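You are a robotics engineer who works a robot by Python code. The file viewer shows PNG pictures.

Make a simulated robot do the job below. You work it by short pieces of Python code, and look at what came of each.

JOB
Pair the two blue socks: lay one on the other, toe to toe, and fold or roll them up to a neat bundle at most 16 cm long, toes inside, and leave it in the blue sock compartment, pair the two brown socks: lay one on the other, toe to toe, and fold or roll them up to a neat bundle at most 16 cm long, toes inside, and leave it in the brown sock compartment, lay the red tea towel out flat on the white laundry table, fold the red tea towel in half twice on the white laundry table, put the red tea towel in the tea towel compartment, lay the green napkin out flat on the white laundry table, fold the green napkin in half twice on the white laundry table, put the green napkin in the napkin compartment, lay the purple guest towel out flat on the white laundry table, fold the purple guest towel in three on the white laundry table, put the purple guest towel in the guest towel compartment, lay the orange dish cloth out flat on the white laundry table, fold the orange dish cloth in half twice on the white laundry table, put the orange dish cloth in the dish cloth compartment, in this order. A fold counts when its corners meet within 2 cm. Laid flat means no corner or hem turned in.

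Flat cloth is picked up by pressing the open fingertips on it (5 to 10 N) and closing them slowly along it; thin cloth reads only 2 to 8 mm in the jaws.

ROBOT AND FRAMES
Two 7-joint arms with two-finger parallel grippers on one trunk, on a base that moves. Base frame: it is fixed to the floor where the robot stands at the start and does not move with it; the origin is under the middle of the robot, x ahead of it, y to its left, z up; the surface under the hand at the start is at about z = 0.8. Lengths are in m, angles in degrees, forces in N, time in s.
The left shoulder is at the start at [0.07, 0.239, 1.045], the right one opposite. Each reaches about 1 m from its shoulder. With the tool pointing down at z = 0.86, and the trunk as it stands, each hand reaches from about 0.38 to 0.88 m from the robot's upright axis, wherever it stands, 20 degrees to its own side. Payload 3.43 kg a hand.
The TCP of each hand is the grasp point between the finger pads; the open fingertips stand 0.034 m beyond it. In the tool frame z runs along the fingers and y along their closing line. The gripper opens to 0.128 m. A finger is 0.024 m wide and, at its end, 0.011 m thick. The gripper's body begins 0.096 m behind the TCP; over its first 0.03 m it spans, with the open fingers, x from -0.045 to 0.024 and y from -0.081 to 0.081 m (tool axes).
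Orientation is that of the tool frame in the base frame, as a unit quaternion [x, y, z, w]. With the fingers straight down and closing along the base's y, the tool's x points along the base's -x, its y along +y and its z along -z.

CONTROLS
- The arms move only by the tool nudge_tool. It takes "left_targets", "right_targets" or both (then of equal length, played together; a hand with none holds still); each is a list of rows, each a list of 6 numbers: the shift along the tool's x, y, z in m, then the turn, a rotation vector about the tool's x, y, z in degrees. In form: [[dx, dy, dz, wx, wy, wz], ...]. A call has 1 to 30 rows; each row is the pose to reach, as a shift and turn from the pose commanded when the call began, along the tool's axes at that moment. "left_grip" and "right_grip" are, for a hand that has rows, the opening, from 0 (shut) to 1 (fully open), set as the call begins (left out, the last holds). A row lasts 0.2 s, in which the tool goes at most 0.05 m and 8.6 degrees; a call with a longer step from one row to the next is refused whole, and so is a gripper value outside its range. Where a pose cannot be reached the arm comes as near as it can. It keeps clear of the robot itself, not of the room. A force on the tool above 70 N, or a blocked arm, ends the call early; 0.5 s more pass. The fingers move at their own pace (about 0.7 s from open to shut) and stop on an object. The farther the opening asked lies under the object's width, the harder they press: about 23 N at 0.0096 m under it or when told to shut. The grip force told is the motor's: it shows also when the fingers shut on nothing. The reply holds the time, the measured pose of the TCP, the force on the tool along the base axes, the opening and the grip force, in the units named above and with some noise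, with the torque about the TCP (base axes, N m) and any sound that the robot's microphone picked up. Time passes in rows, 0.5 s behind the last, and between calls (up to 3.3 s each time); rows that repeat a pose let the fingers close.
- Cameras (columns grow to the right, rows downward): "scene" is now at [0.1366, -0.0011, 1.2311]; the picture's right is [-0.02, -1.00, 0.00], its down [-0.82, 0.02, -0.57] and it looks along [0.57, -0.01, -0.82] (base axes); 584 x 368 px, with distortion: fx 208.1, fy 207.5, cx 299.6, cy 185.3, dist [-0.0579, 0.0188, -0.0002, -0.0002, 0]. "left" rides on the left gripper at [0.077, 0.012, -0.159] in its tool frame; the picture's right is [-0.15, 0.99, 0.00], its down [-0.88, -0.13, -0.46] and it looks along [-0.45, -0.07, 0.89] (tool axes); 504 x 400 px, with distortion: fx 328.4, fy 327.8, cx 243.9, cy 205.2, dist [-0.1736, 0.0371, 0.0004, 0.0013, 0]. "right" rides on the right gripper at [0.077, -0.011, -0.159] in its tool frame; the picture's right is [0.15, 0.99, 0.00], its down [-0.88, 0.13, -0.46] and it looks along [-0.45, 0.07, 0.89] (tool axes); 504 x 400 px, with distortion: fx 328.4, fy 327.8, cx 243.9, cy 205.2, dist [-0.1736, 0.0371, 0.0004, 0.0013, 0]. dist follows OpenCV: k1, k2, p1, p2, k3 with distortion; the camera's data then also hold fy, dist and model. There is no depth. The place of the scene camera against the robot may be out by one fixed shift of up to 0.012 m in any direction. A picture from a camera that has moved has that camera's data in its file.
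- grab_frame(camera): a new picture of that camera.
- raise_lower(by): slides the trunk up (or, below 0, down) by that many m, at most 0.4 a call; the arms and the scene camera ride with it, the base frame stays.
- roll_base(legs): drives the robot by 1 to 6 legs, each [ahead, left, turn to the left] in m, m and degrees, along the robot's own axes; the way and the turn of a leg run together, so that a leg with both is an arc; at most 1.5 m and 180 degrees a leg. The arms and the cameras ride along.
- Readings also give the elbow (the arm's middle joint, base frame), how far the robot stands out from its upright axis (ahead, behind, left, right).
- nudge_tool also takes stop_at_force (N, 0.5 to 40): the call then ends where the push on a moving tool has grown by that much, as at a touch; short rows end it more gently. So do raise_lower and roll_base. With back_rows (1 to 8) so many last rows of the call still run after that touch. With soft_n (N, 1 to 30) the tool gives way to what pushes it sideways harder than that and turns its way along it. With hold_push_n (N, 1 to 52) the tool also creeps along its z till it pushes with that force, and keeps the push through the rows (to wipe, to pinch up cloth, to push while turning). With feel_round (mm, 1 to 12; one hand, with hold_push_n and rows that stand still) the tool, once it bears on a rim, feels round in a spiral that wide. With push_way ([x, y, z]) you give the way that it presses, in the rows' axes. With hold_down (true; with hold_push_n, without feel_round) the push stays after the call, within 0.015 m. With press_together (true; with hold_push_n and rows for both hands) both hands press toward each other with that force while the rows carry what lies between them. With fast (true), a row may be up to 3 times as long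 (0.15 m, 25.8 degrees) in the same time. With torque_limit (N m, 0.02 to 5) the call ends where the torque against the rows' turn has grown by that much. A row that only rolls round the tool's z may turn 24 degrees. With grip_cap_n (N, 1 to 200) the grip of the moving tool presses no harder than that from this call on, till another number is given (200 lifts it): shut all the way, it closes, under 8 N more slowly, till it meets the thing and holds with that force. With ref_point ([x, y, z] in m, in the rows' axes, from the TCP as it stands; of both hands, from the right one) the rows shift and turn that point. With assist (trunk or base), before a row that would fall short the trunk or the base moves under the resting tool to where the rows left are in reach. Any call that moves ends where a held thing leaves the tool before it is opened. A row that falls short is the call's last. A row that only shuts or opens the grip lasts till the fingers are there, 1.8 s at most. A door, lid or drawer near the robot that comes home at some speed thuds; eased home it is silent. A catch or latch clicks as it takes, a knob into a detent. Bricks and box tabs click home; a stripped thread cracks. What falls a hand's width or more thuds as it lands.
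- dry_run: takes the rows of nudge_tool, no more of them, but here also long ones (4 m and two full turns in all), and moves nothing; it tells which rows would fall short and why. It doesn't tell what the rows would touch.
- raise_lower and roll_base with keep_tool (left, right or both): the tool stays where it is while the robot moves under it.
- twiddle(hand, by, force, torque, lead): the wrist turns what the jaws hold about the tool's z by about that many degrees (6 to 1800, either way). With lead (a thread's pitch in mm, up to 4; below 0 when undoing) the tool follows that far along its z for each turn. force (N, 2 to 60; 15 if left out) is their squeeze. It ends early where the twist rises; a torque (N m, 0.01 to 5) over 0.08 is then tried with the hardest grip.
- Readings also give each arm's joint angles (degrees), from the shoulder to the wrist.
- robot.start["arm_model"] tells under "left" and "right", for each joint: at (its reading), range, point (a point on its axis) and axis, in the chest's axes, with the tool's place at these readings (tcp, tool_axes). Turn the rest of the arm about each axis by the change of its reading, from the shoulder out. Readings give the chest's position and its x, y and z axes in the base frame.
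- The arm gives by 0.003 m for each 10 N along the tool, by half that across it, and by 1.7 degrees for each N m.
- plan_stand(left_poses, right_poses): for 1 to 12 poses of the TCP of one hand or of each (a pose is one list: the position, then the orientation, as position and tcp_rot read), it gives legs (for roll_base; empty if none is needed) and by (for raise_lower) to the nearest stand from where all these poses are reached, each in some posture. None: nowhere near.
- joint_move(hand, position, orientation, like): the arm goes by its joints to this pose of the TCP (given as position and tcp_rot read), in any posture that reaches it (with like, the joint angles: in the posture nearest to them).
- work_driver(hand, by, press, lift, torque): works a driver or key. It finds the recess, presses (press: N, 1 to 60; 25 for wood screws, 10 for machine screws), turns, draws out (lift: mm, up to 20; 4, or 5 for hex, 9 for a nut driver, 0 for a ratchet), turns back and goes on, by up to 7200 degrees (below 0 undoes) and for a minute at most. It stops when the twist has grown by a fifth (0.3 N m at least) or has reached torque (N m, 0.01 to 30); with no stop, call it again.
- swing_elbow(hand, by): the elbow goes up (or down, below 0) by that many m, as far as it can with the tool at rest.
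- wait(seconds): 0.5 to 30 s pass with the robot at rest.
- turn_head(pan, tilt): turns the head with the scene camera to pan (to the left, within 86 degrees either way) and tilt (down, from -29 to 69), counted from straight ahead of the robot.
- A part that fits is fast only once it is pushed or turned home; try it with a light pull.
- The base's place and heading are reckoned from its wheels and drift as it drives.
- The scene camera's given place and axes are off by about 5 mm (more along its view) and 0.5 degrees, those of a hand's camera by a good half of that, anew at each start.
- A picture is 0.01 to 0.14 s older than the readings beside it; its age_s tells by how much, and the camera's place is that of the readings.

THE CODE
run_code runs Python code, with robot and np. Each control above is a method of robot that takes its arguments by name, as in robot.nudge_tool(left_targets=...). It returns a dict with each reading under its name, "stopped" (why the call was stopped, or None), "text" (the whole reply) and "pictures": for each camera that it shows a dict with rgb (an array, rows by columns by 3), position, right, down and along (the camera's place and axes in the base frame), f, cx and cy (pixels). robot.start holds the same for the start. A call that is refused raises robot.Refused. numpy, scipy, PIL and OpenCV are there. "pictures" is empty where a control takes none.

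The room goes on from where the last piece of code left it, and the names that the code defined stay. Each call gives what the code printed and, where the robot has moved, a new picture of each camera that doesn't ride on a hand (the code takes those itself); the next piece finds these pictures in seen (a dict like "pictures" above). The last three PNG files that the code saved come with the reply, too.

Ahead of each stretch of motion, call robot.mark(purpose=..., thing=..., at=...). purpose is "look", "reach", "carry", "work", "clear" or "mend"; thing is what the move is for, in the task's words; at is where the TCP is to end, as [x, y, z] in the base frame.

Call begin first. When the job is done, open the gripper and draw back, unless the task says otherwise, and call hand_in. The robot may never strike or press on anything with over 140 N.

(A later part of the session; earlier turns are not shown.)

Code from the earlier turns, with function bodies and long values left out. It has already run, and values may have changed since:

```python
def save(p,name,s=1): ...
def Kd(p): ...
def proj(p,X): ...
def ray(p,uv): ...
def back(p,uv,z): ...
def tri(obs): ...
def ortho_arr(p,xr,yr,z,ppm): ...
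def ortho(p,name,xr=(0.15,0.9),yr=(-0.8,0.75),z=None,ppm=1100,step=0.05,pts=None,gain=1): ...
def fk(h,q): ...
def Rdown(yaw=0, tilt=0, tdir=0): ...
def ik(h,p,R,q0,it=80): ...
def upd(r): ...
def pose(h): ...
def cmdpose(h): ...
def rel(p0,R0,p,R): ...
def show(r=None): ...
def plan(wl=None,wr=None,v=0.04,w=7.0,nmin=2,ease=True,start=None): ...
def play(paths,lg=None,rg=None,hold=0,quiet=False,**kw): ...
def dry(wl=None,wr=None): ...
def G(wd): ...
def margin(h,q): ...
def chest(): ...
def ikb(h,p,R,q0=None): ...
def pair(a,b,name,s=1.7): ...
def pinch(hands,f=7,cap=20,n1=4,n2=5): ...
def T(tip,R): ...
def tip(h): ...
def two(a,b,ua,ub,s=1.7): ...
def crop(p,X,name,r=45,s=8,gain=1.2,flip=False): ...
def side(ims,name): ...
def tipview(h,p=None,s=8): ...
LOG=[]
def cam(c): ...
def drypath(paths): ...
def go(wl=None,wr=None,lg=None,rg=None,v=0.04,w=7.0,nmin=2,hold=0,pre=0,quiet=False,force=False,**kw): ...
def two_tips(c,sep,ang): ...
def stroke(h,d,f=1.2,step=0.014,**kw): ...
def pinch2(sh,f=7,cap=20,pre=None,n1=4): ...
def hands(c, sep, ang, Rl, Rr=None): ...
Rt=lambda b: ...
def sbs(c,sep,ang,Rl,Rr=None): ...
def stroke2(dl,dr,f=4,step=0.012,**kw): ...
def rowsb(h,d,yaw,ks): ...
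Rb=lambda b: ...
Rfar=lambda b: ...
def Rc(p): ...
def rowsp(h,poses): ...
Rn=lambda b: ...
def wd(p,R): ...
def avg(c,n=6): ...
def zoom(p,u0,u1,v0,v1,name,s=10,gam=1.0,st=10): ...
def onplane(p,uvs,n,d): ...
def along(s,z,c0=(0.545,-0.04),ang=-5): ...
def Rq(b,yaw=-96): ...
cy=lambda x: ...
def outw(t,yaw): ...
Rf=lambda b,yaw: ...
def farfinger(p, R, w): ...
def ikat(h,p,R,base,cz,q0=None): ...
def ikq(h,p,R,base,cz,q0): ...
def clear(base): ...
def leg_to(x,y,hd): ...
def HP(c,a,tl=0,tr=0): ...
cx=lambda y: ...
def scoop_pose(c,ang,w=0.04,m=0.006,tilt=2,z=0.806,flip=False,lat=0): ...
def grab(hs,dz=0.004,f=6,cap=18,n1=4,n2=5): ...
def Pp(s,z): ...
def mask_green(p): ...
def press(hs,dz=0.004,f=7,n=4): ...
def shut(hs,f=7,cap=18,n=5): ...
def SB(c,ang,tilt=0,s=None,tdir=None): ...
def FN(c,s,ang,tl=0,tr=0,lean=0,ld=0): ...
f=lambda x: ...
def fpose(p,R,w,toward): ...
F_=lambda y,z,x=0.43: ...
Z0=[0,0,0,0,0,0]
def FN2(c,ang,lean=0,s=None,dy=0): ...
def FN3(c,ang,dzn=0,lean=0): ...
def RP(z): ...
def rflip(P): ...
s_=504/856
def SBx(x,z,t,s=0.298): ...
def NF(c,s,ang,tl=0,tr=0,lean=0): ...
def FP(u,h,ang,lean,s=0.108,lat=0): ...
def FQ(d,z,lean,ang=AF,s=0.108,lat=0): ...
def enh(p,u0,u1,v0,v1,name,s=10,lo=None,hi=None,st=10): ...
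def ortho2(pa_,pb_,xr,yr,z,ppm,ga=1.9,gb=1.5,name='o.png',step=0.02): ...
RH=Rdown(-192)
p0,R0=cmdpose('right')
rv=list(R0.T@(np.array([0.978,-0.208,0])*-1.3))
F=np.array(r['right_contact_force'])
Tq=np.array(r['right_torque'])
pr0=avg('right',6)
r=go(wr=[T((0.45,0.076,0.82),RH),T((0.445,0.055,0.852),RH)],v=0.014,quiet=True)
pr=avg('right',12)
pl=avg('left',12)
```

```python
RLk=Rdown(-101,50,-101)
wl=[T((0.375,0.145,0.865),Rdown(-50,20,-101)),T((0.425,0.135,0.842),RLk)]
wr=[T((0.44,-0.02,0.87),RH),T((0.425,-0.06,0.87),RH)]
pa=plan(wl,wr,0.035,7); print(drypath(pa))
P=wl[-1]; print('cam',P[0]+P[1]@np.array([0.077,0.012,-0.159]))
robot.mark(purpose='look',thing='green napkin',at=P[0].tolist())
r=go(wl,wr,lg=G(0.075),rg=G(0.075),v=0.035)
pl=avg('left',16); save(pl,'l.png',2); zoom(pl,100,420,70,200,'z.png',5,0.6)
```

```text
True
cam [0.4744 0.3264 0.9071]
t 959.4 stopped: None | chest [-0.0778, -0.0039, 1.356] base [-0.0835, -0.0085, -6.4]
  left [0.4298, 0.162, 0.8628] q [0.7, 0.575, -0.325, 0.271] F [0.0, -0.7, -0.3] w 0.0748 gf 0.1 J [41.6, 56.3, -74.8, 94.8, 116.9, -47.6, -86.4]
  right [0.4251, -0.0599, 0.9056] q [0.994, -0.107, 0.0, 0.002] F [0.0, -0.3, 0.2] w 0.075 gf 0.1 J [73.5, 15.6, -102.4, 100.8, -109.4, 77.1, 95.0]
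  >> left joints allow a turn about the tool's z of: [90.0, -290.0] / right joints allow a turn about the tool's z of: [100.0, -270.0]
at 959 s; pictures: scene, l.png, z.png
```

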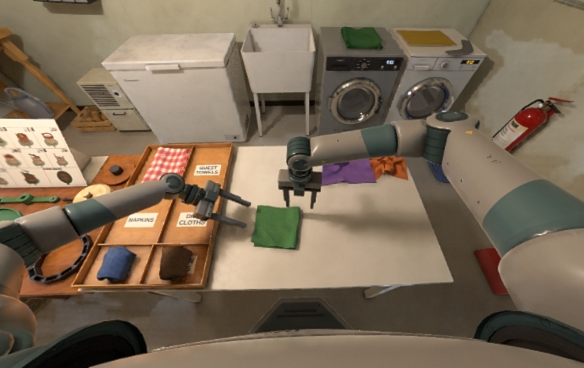

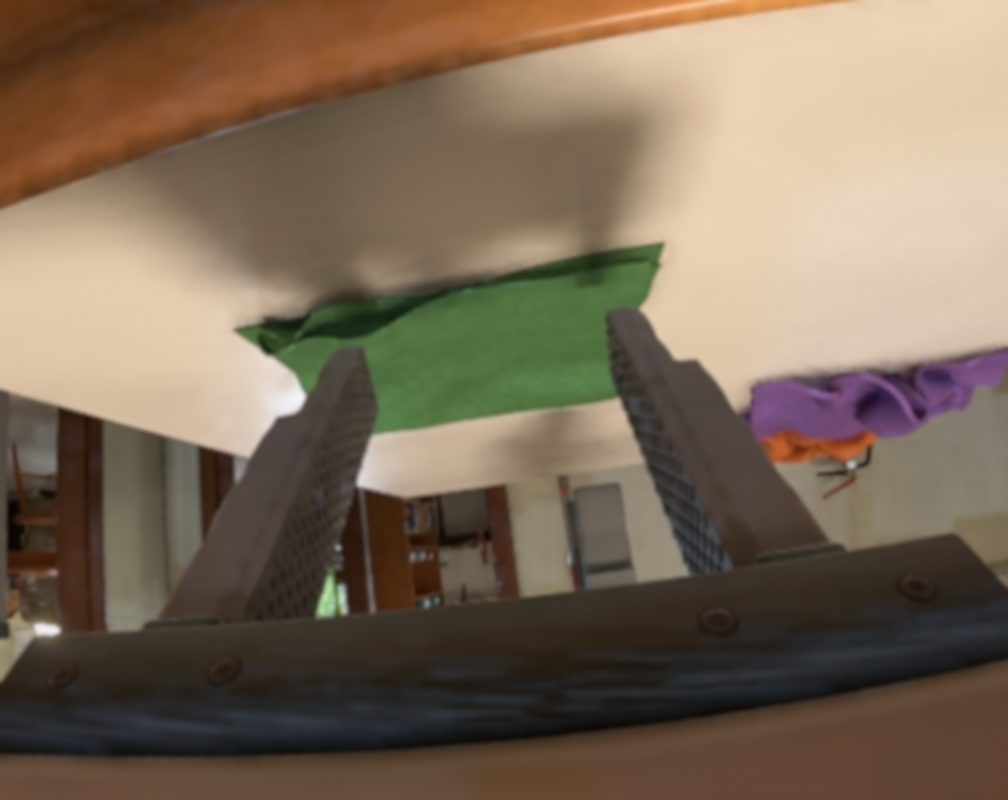

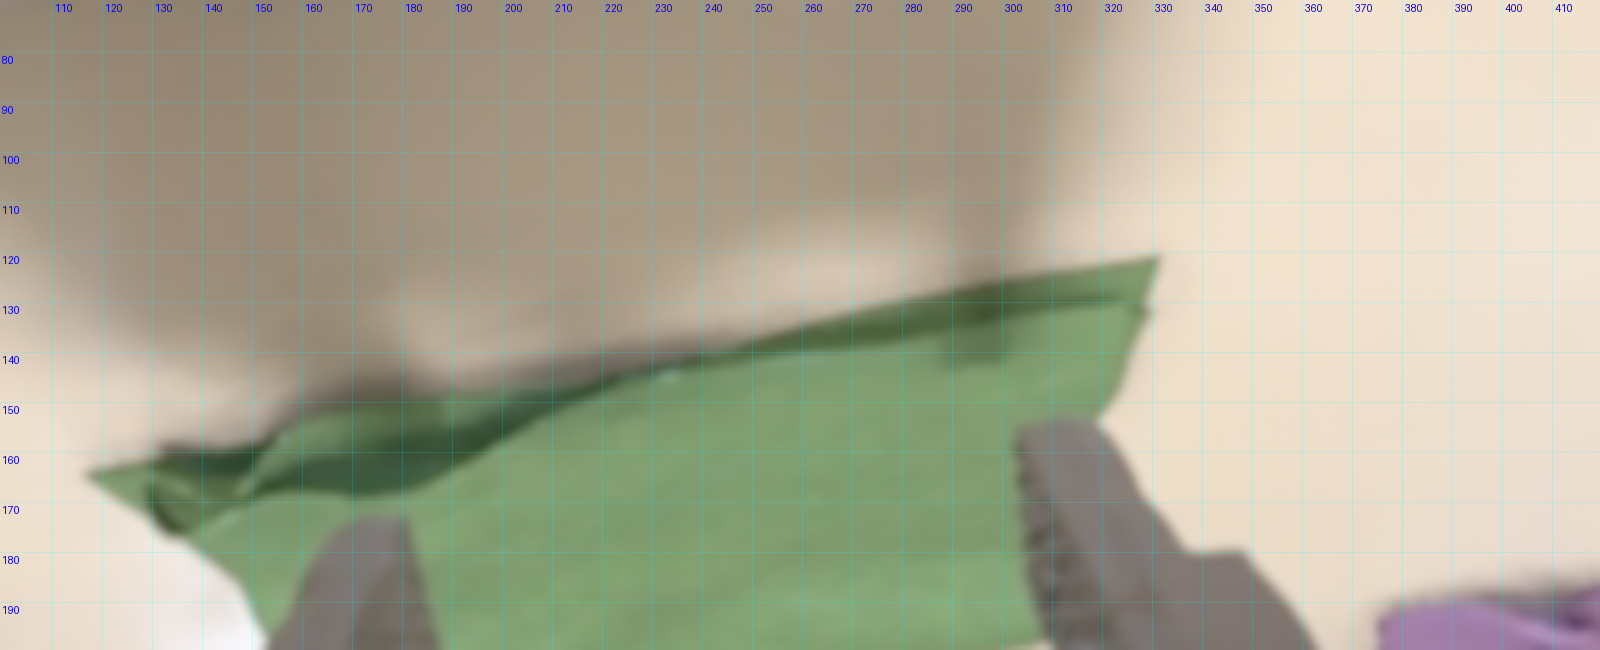

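```python
pl=avg('left',30)
enh(pl,295,345,110,160,'z.png',20,st=5); enh(pl,108,178,145,195,'z2.png',16,st=5)
prev_l=[x for x in LOG if x[0]=='left' and 954.5<x[1]<956][-1][2]
pr_b=[x for x in LOG if x[0]=='right' and 954.5<x[1]<956][-1][2]
print('ply3',back(pl,[(331.5,120.5)],0.8015).round(4),'ply1',tri([(pl,(324.5,131)),(pr_b,((1171-857)*s_,186*s_))]))
for z in (0.803,0.805,0.807): print('ply2',z,back(pl,[(330,132)],z).round(4))
print('low crease end',tri([(pl,(115.5,164.5)),(prev_l,(381*s_,193*s_))]))
print('up crease end',tri([(pl,(136,177)),(prev_l,(409*s_,228*s_))]),tri([(pl,(130,166.5)),(prev_l,(409*s_,228*s_))]))
```

```text
ply3 [[0.4874 0.1065 0.8015]] ply1 (array([0.4804, 0.0955, 0.8037]), [0.0011, 0.0011])
ply2 0.803 [[0.4855 0.0906 0.803 ]]
ply2 0.805 [[0.4853 0.0952 0.805 ]]
ply2 0.807 [[0.4851 0.0997 0.807 ]]
low crease end (array([0.3192, 0.1226, 0.8025]), [0.0, 0.0])
up crease end (array([0.3377, 0.1285, 0.8181]), [0.0038, 0.0038]) (array([0.337 , 0.1298, 0.8106]), [0.0008, 0.0008])
at 959 s; pictures: z.png, z2.png
```

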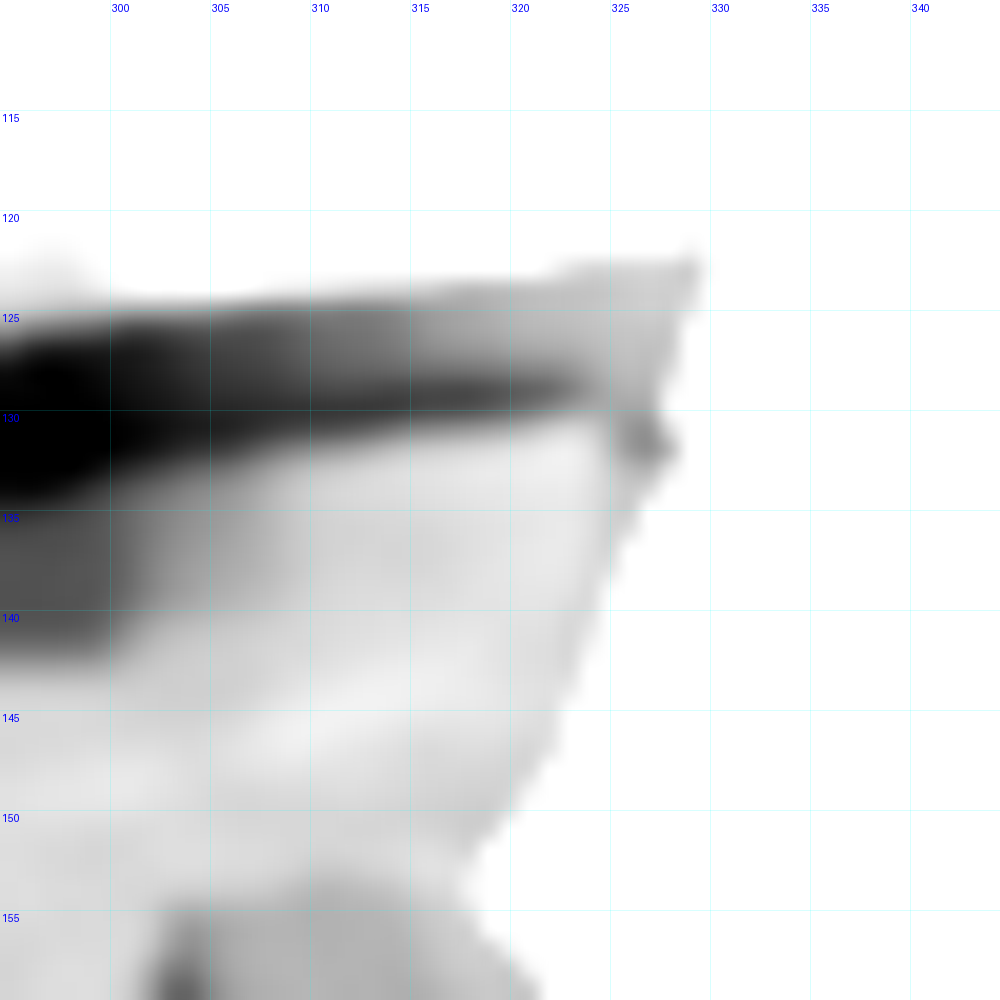

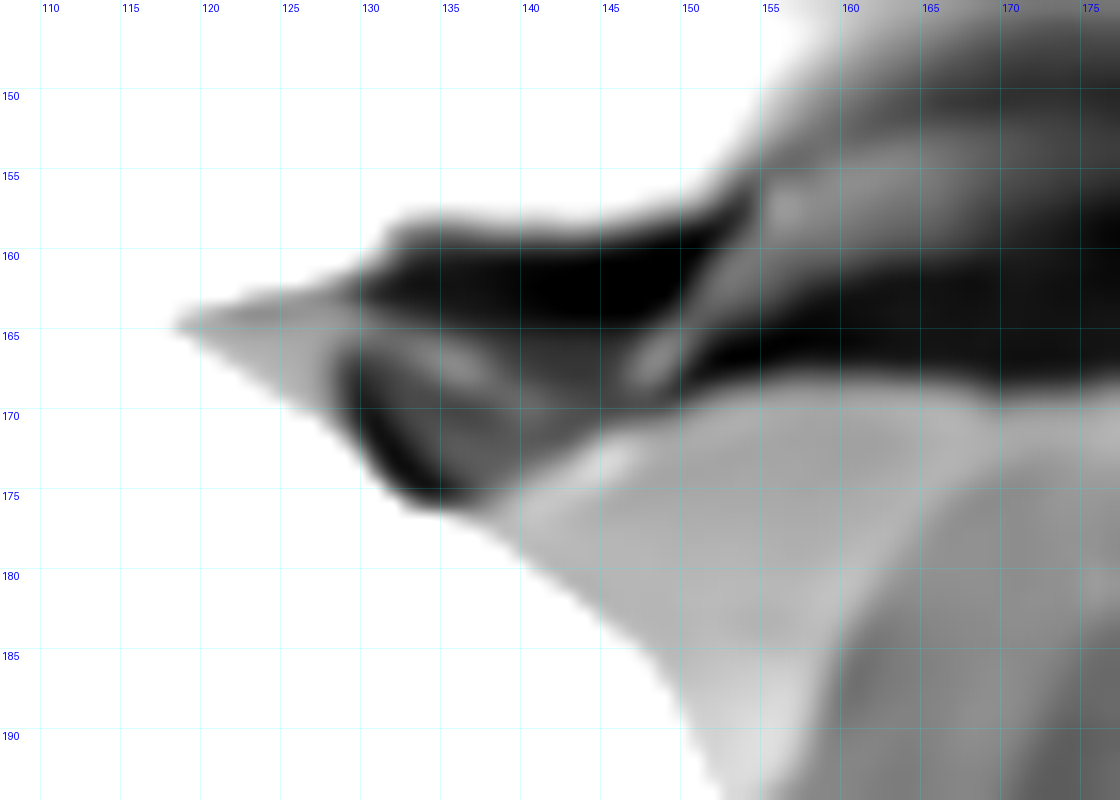

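```python
LH=Rdown(-12)
robot.mark(purpose='work',thing='green napkin',at=[0.35,0.115,0.84])
r=go(wl=[T((0.385,0.135,0.86),Rdown(-50,20,-101)),T((0.353,0.116,0.838),LH),T((0.349,0.116,0.809),LH)],lg=0,v=0.03,quiet=True)
r=press(['left'],dz=0.004,f=3.5,n=3)
pl0=avg('left',6)
r=stroke('left',(-0.007,0.0),f=3.5,step=0.003)
pl=avg('left',6); pair(pl0,pl,'h.png')
```

```text
left [0.3493 0.1136 0.8373] F [-0.2  0.2  2. ] mean [0.37 0.29 0.25] tq [ 0.03 -0.04 -0.02] centre of pressure 0.0234 0.0116 zaxis [-0.0038  0.0024 -1.    ]
t 965.4 stopped: None | chest [-0.0776, -0.0058, 1.3533] base [-0.0835, -0.0085, -6.4]
  left [0.342, 0.1126, 0.838] q [0.102, 0.995, 0.0, -0.001] F [0.4, -1.0, 2.6] w 0.0 gf 18.5 J [51.8, 40.3, -91.9, 120.7, 50.8, -82.8, 78.3]
  right [0.425, -0.0602, 0.9057] q [0.994, -0.107, 0.0, 0.002] F [-0.7, 0.0, -0.5] w 0.075 gf 0.0 J [74.2, 15.4, -103.0, 101.0, -109.0, 76.7, 95.3]
  >> left joints allow a turn about the tool's z of: [280.0, -130.0]
at 965 s; pictures: scene, h.png
```

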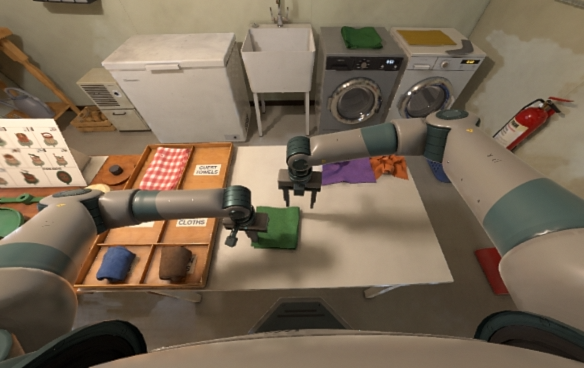

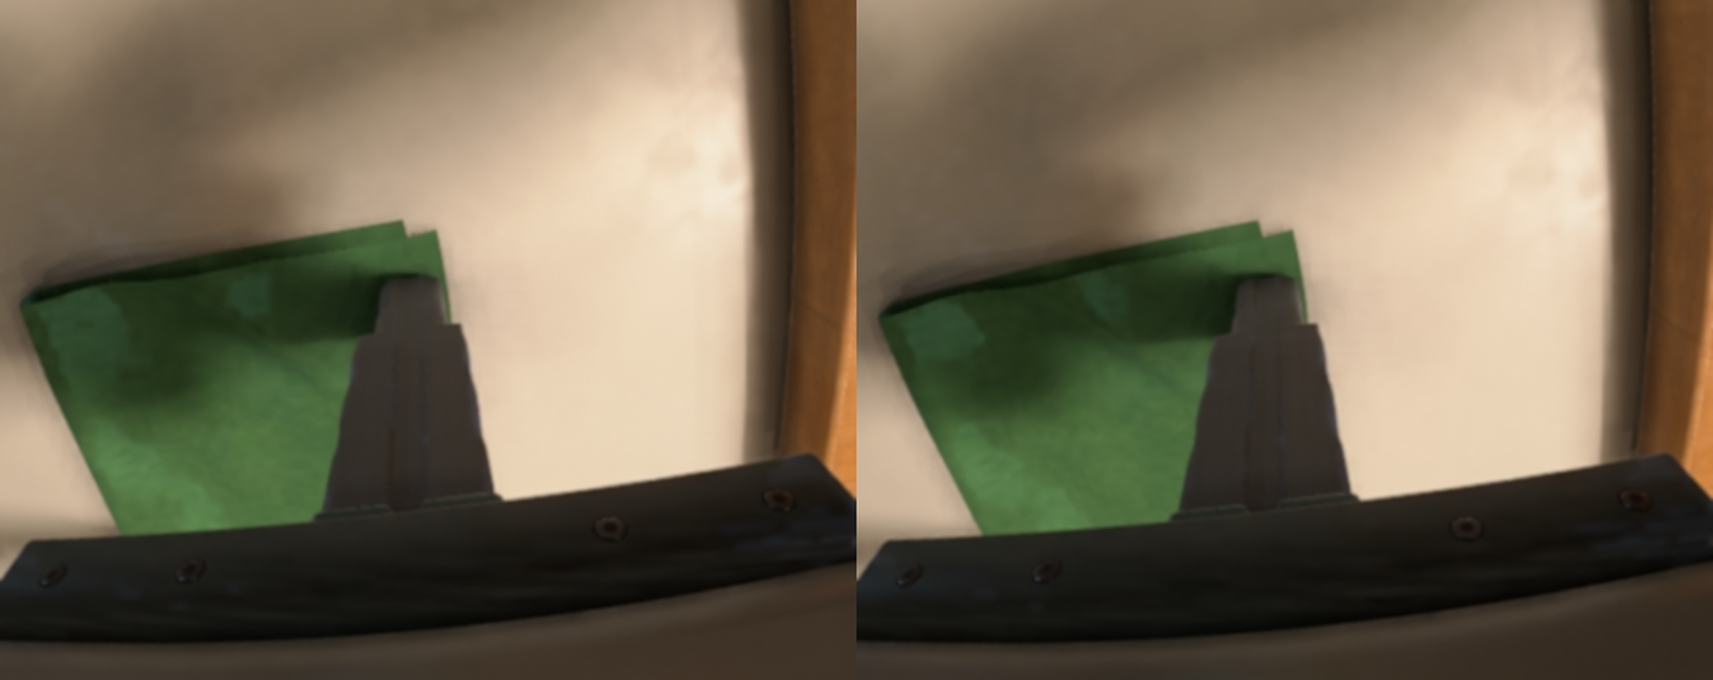

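```python
a,b=NF((0.368,-0.035,0.865),0.112,-11,0,0,0)
tl_=tip('left')
robot.mark(purpose='reach',thing='green napkin',at=a[0].tolist())
r=go([T(tl_+[0,0,0.025],LH),T((0.33,0.06,0.865),LH),a],[T((0.425,-0.06,0.87),RH),T((0.424,-0.058,0.868),RH),b],lg=None,rg=G(0.045),v=0.03,quiet=True)
pr=avg('right',10); pl=avg('left',10); pair(pl,pr,'h.png'); ortho2(pl,pr,(0.26,0.51),(-0.10,0.14),0.805,3800,2.1,1.8)
```

```text
at 968 s; pictures: scene, h.png, o.png
```

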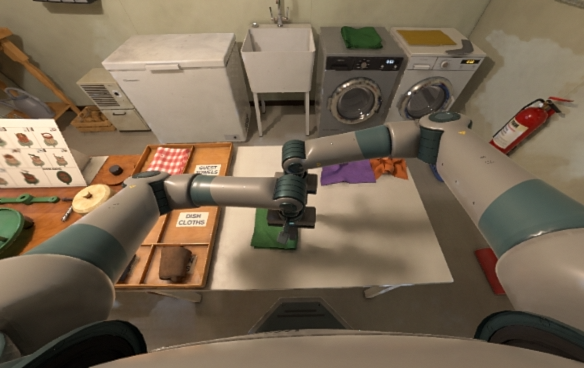

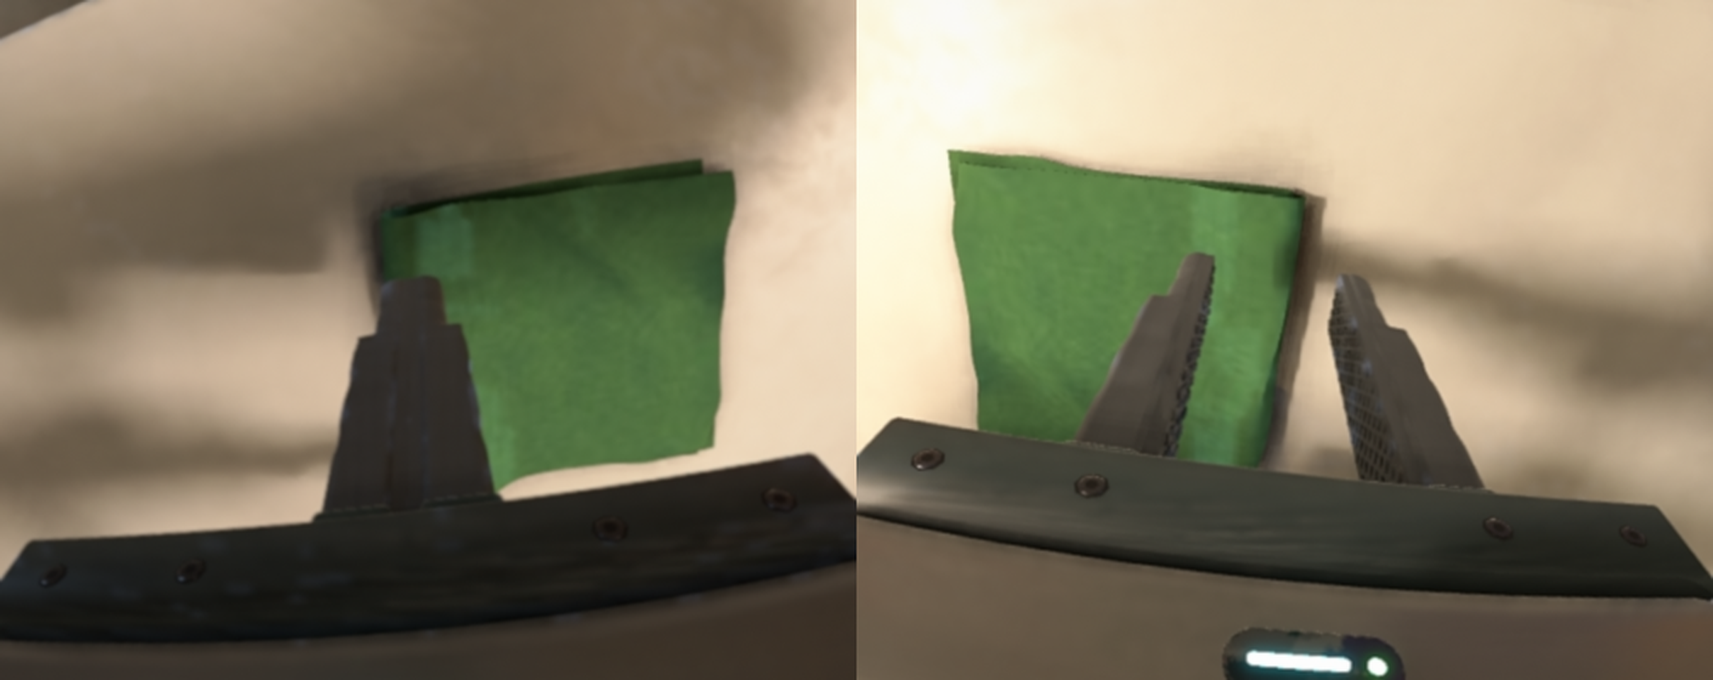

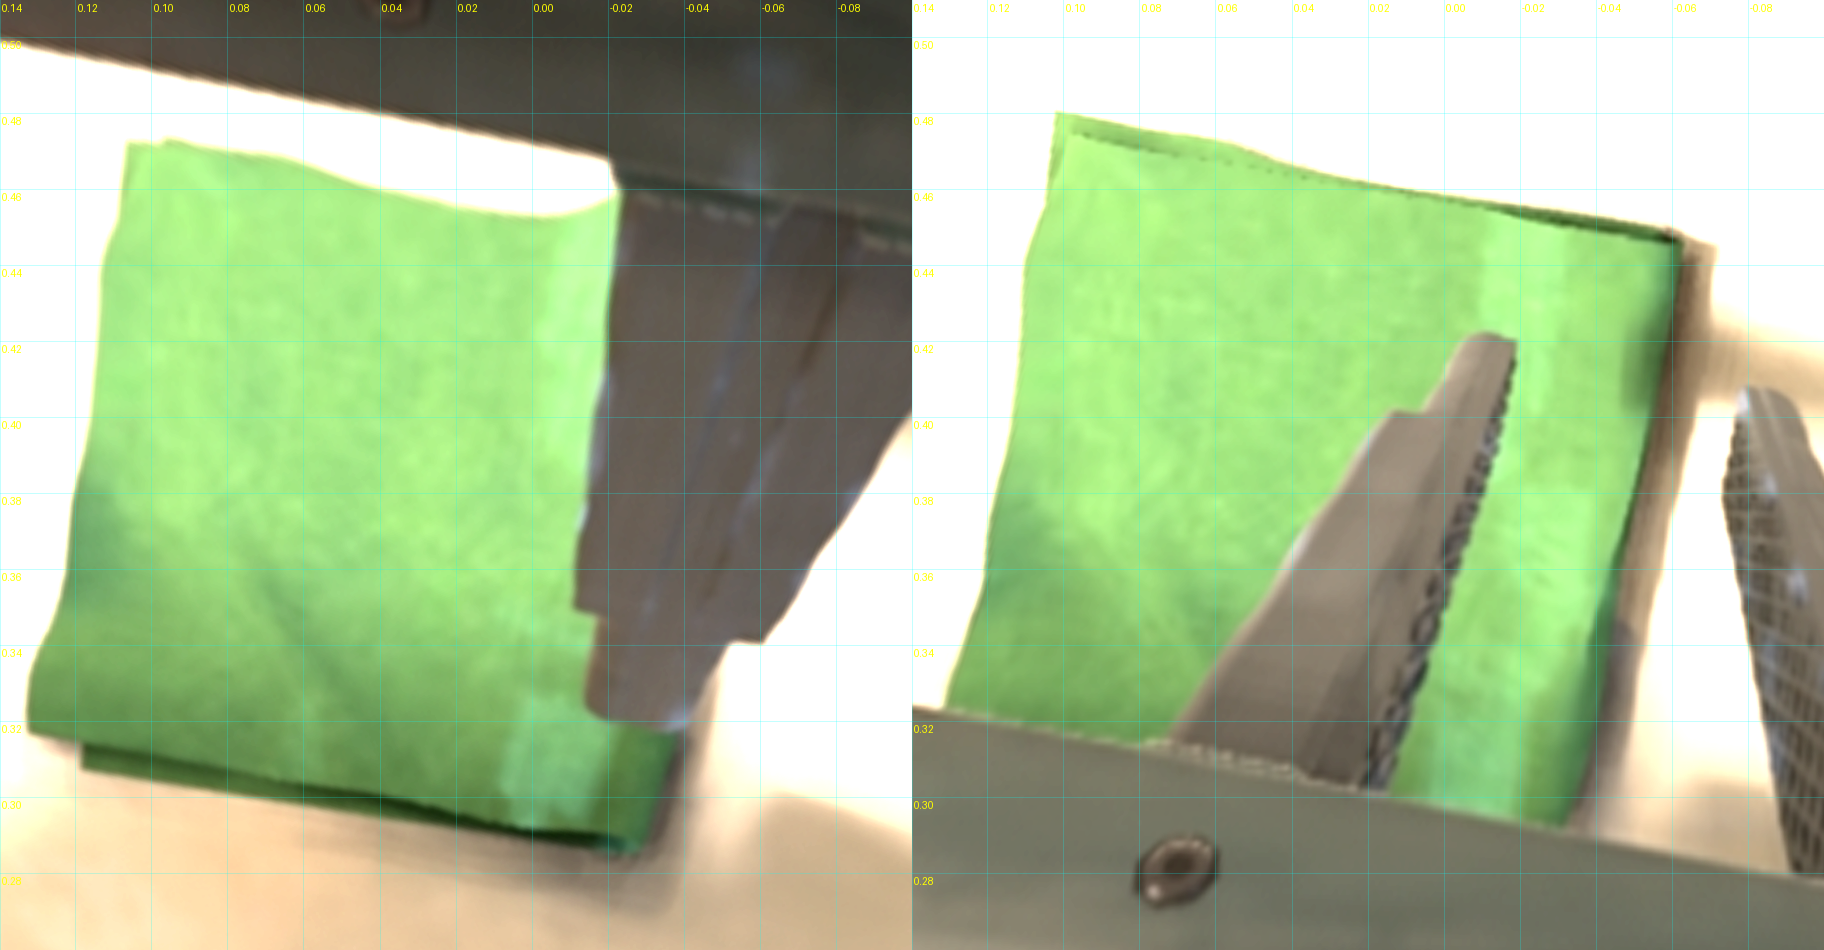

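```python
ANG=-11.5; dv=np.array([np.cos(np.radians(ANG)),np.sin(np.radians(ANG)),0]); nv=np.array([-dv[1],dv[0],0])
W_=0.047; c0=np.array([0.367,-0.0465,0])+nv*(W_/2-0.006)
a,b=NF((c0[0],c0[1],0.807),0.108,ANG,0,0,3.5)
a1,b1=NF((c0[0]-nv[0]*0.003,c0[1]-nv[1]*0.003,0.835),0.11,ANG,0,0,3)
robot.mark(purpose='reach',thing='green napkin',at=b[0].tolist())
r=go([a1,a],[b1,b],lg=G(W_),rg=G(W_),v=0.014,quiet=True)
r=press(['left','right'],dz=0.004,f=6,n=4)
pr0=avg('right',4); pl0=avg('left',4); pair(pl0,pr0,'h0.png')
```

```text
left [ 0.3194 -0.0207  0.836 ] F [-0.2  2.8  8.2] mean [-0.1   1.73  6.73] tq [-0.15  0.2  -0.03] centre of pressure -0.0236 -0.0299 zaxis [ 0.0174  0.0525 -0.9985]
right [ 0.4228 -0.043   0.8366] F [-1.6 -2.   6.8] mean [-0.83 -1.41  6.17] tq [-0.17  0.1   0.02] centre of pressure -0.0067 -0.015 zaxis [ 0.0116  0.0571 -0.9983]
at 971 s; pictures: scene, h0.png
```

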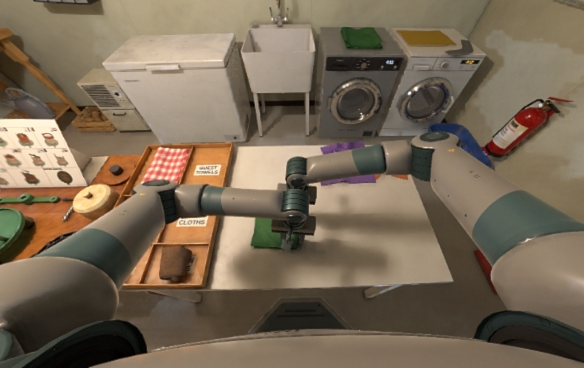

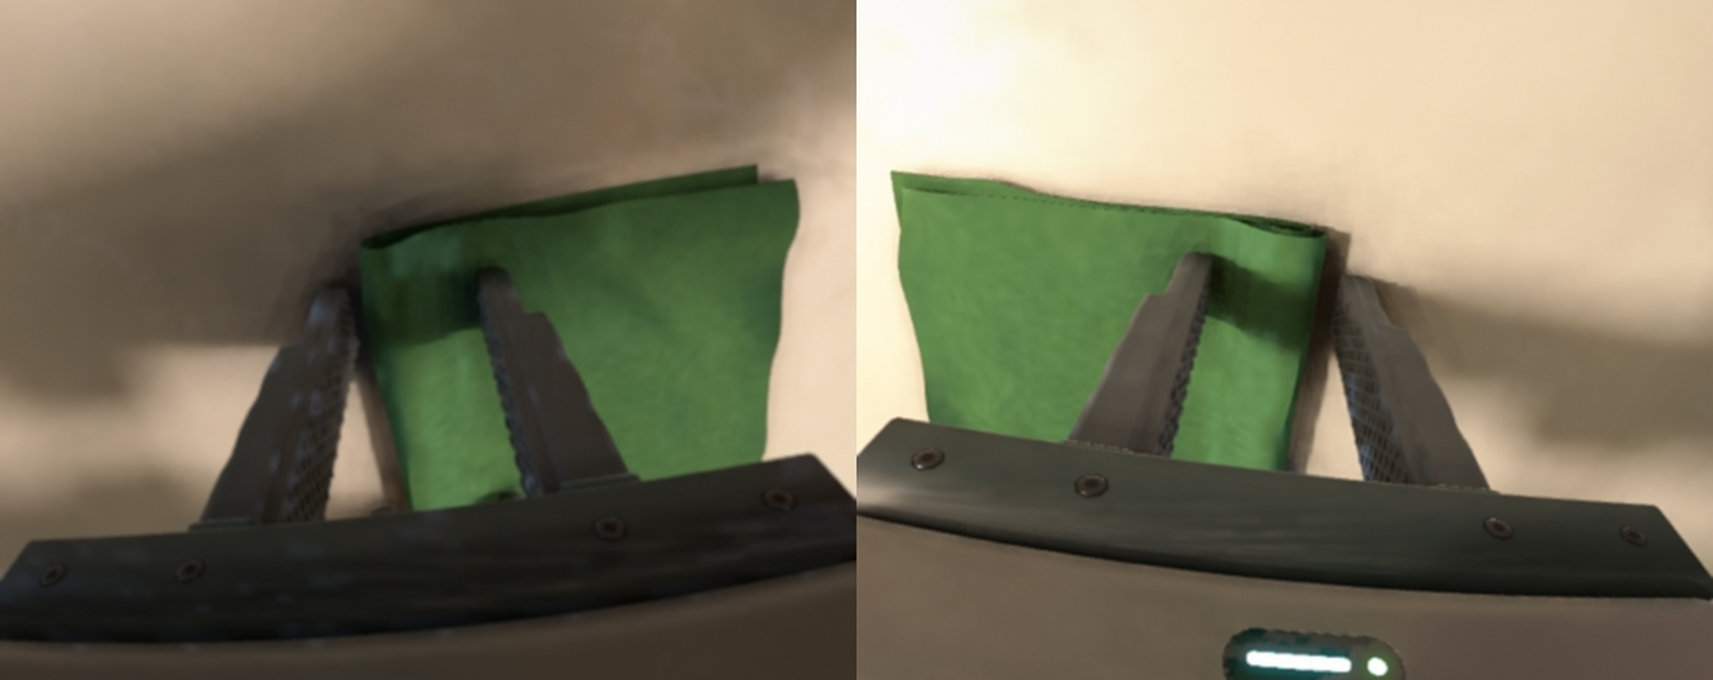

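```python
def rowrot(h,axis,deg,d=(0,0,0)):
    p0,R0=cmdpose(h); return list(R0.T@np.array(d,float))+list(R0.T@(np.array(axis,float)*deg))
r=upd(robot.nudge_tool(hold_push_n=6,left_targets=[rowrot('left',dv,-1.8)]*2,right_targets=[rowrot('right',dv,-1.2)]*2))
for h in('left','right'):
    F=np.array(r[h+'_contact_force']); Tq=np.array(r[h+'_torque']); print(h,F,(Tq[0]-0.034*F[1])/F[2],r[h+'_position'])
a={h+'_targets':rowsb(h,nv*0.011,0,[0.6,1,1]) for h in('left','right')}
r=upd(robot.nudge_tool(hold_push_n=6,left_grip=G(0.025),right_grip=G(0.025),grip_cap_n=7,**a)); show(r)
pr=avg('right',6); pl=avg('left',6); pair(pl,pr,'h.png')
```

```text
left [-0.2  1.6  5.1] 0.014823529411764708 [0.3195, -0.0204, 0.8358]
right [-1.9 -0.4  4.9] 0.025224489795918365 [0.423, -0.0427, 0.8366]
t 973.3 stopped: None | chest [-0.079, -0.0058, 1.3545] base [-0.0835, -0.0085, -6.4]
  left [0.3203, -0.0099, 0.8357] q [0.101, 0.995, 0.017, 0.002] F [1.6, 0.1, 7.2] w 0.0252 gf 1.0 J [51.7, 22.0, -93.0, 113.8, 50.1, -91.0, 88.0]
  right [0.425, -0.0314, 0.8369] q [0.995, -0.097, 0.003, -0.019] F [-0.8, -0.9, 6.1] w 0.0257 gf 3.5 J [67.3, 11.8, -104.3, 92.8, -114.6, 71.0, 92.2]
  >> left joints allow a turn about the tool's z of: [140.0, -110.0] / right joints allow a turn about the tool's z of: [120.0, -140.0]
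at 973 s; pictures: scene, h.png
```

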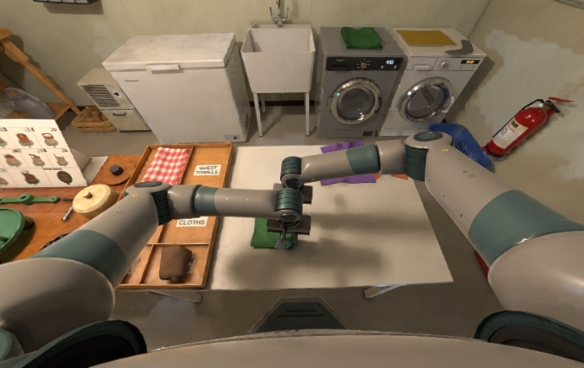

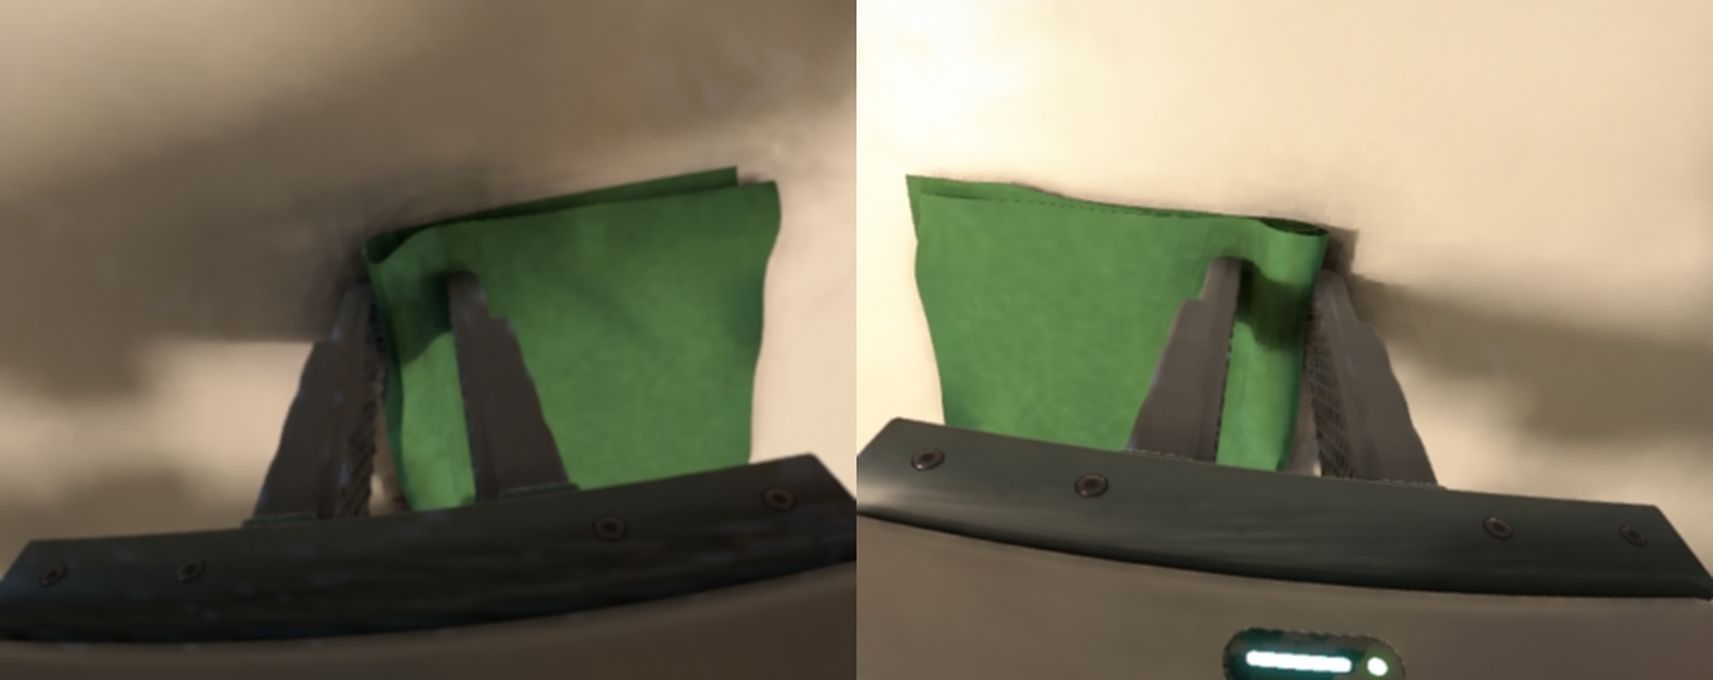

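```python
pr=avg('right',14); pl=avg('left',14)
zoom(pr,205,300,115,190,'z.png',12,0.45); zoom(pl,195,290,115,190,'z2.png',12,0.4)
for nm,p,a_,b_ in (('before',pr0,(891,171),(903,188)),('now',pr,(906,175),(921,196))):
    print(nm,back(p,[((a_[0]-857)*s_,a_[1]*s_)],0.8015).round(4),back(p,[((b_[0]-857)*s_,b_[1]*s_)],0.804).round(4))
for nm,p,a_,b_ in (('before',pl0,(756,164),(795,179)),('now',pl,(737,166),(776,181))):
    print(nm,back(p,[(a_[0]*s_,a_[1]*s_)],0.802).round(4),back(p,[(b_[0]*s_,b_[1]*s_)],0.808).round(4))
```

```text
before [[0.4803 0.1043 0.8015]] [[0.4735 0.0986 0.804 ]]
now [[0.4804 0.1059 0.8015]] [[0.4721 0.0996 0.804 ]]
before [[0.3098 0.1199 0.802 ]] [[0.318  0.1317 0.808 ]]
now [[0.3104 0.1218 0.802 ]] [[0.3183 0.1332 0.808 ]]
at 973 s; pictures: z.png, z2.png
```

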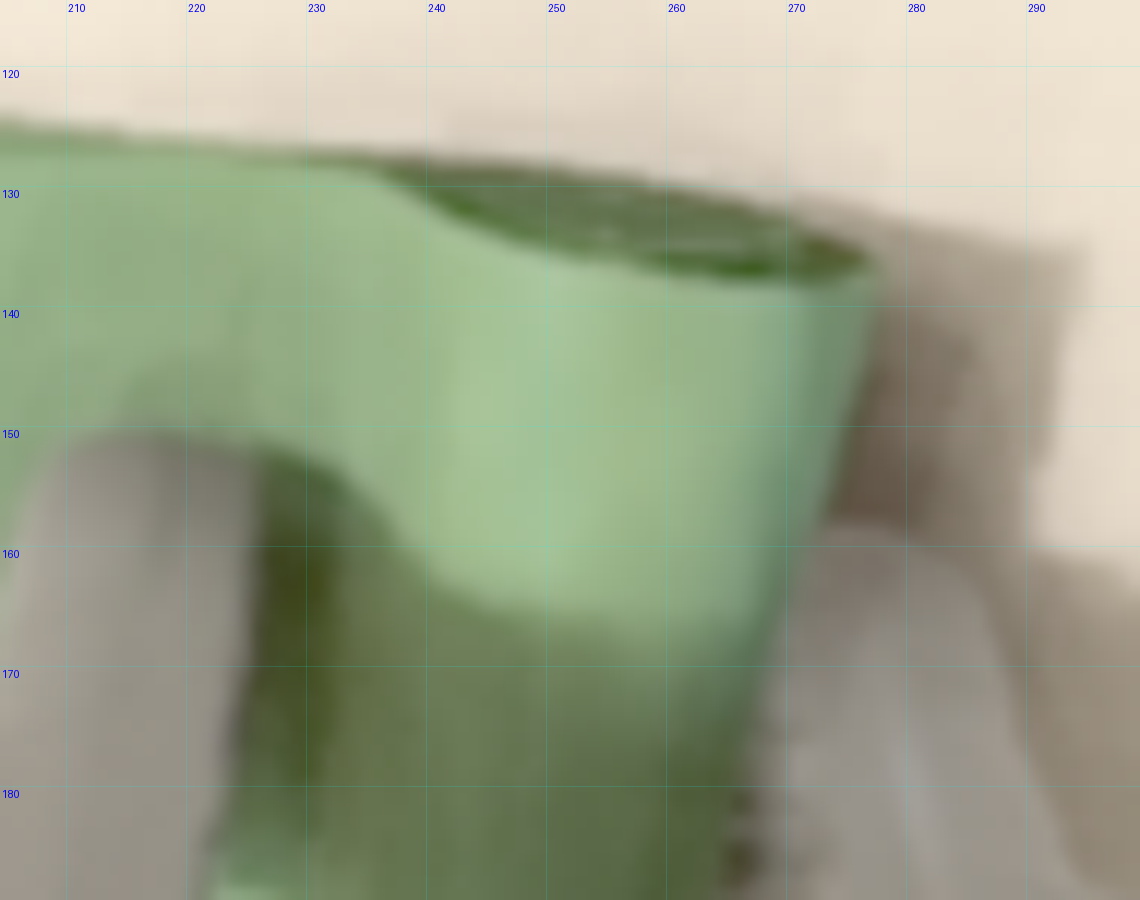

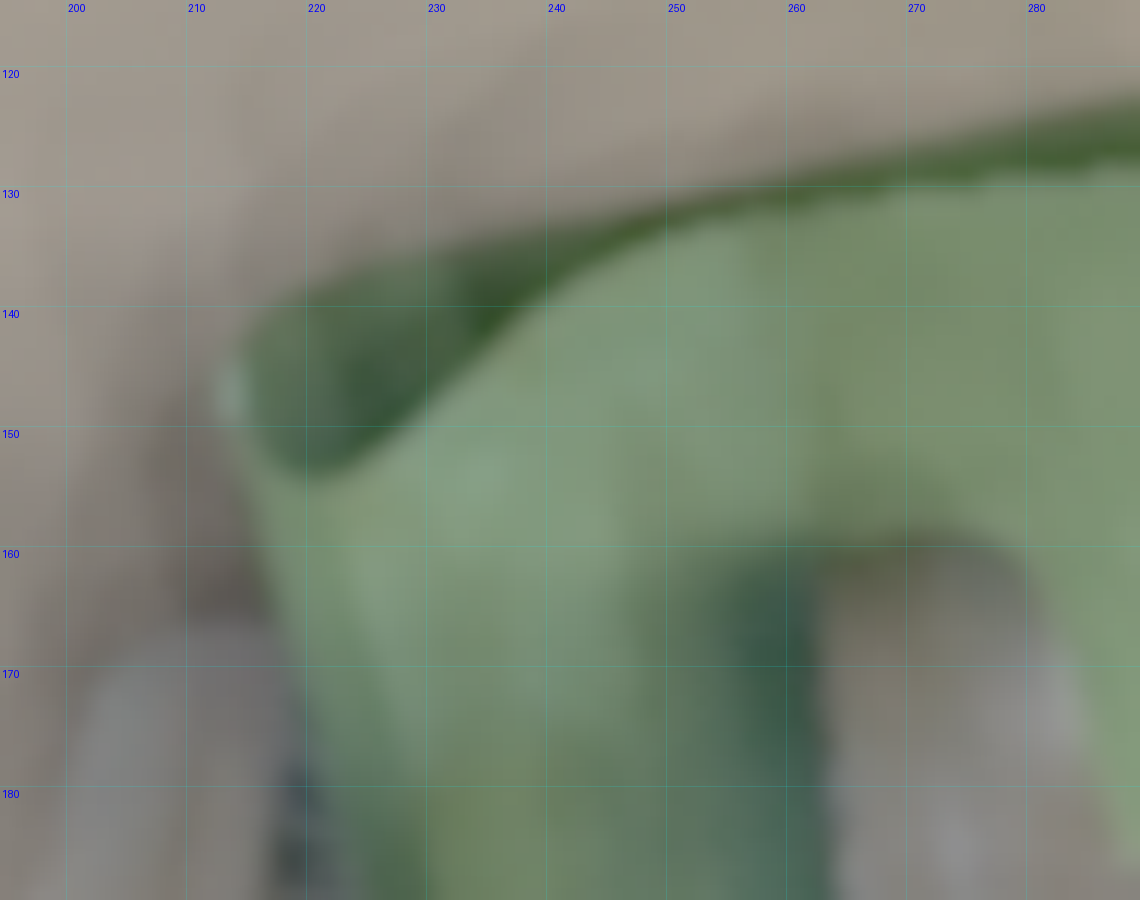

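```python
a={h+'_targets':rowsb(h,nv*0.006,0,[0.7,1]) for h in('left','right')}
r=upd(robot.nudge_tool(hold_push_n=6,left_grip=G(0.013),right_grip=G(0.013),grip_cap_n=7.5,**a)); show(r)
pr1=avg('right',6); pl1=avg('left',6); pair(pl1,pr1,'h0.png')
```

```text
t 974.5 stopped: None | chest [-0.0787, -0.0066, 1.3545] base [-0.0835, -0.0086, -6.4]
  left [0.3218, -0.0047, 0.8364] q [0.101, 0.995, 0.012, 0.005] F [1.4, -1.2, 6.3] w 0.0152 gf 3.9 J [51.6, 23.1, -92.9, 114.4, 49.9, -90.2, 87.5]
  right [0.4267, -0.0266, 0.8374] q [0.995, -0.099, 0.002, -0.018] F [-0.6, -1.3, 5.6] w 0.0173 gf 3.6 J [67.3, 11.0, -104.2, 92.1, -114.4, 71.3, 92.4]
  >> left joints allow a turn about the tool's z of: [140.0, -120.0] / right joints allow a turn about the tool's z of: [120.0, -140.0]
at 975 s; pictures: scene, h0.png
```

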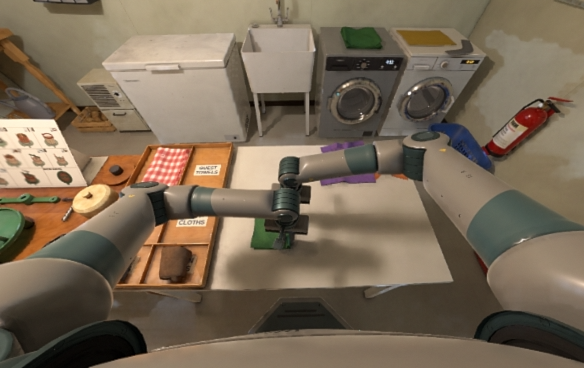

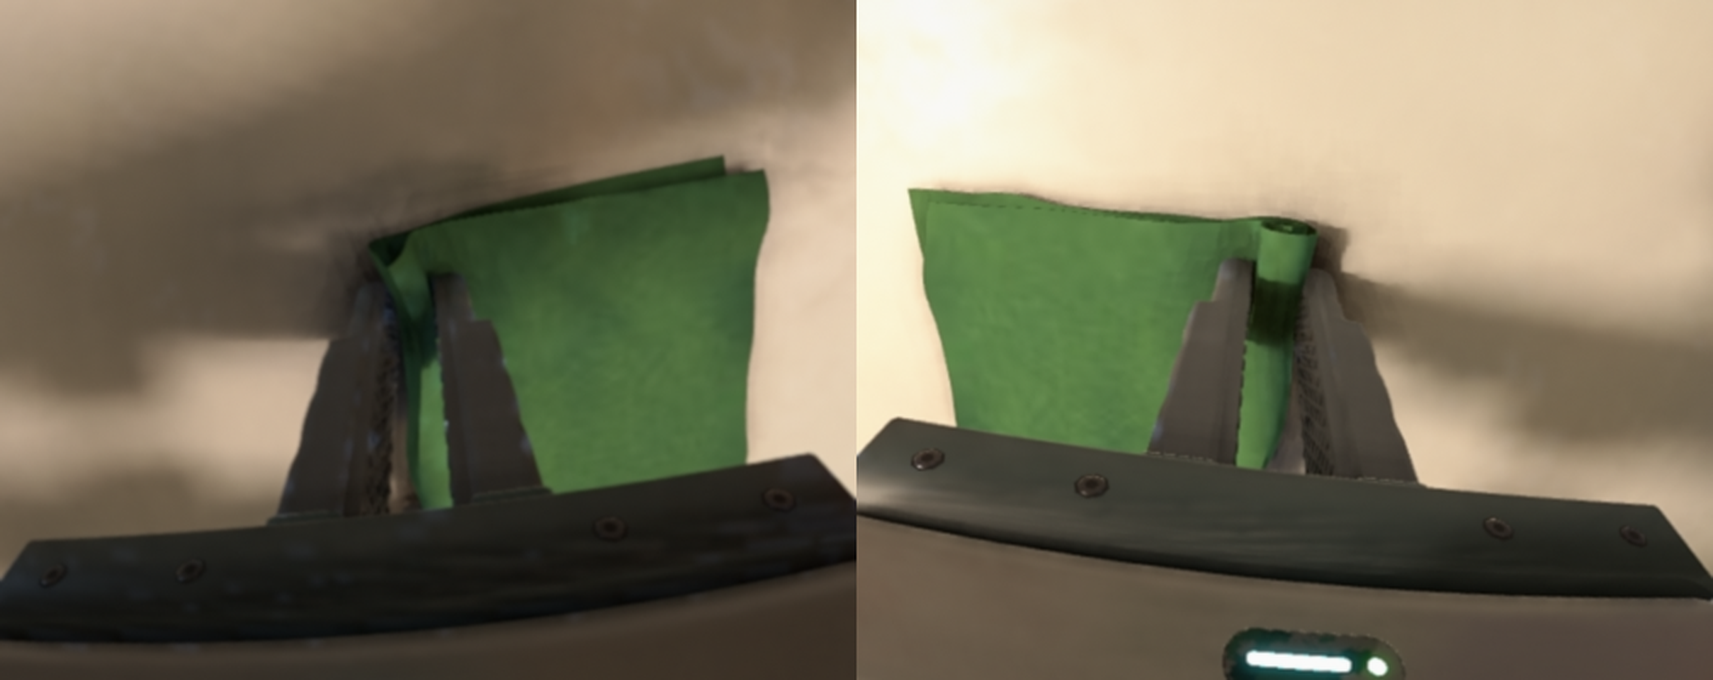

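```python
pr=avg('right',14); pl=avg('left',14)
zoom(pr,15,95,95,165,'z.png',12,0.6); zoom(pr,215,300,110,190,'z2.png',12,0.45); zoom(pl,200,285,115,195,'z3.png',12,0.4)
print('now',back(pr,[((908-857)*s_,188*s_)],0.8015).round(4),back(pr,[((929-857)*s_,203*s_)],0.804).round(4))
print('now',back(pl,[(723*s_,155*s_)],0.802).round(4),back(pl,[(765*s_,170*s_)],0.808).round(4))
print([k for k in r.keys()])
```

```text
now [[0.4765 0.1103 0.8015]] [[0.4702 0.1008 0.804 ]]
now [[0.3059 0.1203 0.802 ]] [[0.3141 0.1325 0.808 ]]
['stopped', 'text', 't', 'left_position', 'left_tcp_rot', 'left_contact_force', 'left_torque', 'left_width', 'left_finger_force', 'left_joint angles', 'left_elbow', 'right_position', 'right_tcp_rot', 'right_contact_force', 'right_torque', 'right_width', 'right_finger_force', 'right_joint angles', 'right_elbow', "left joints allow a turn about the tool's z of", "right joints allow a turn about the tool's z of", 'trunk travel left (down, up)', 'robot x, y, heading', 'stands out', 'chest position', 'chest axes', 'head pan, tilt', 'pictures']
at 975 s; pictures: z.png, z2.png, z3.png
```

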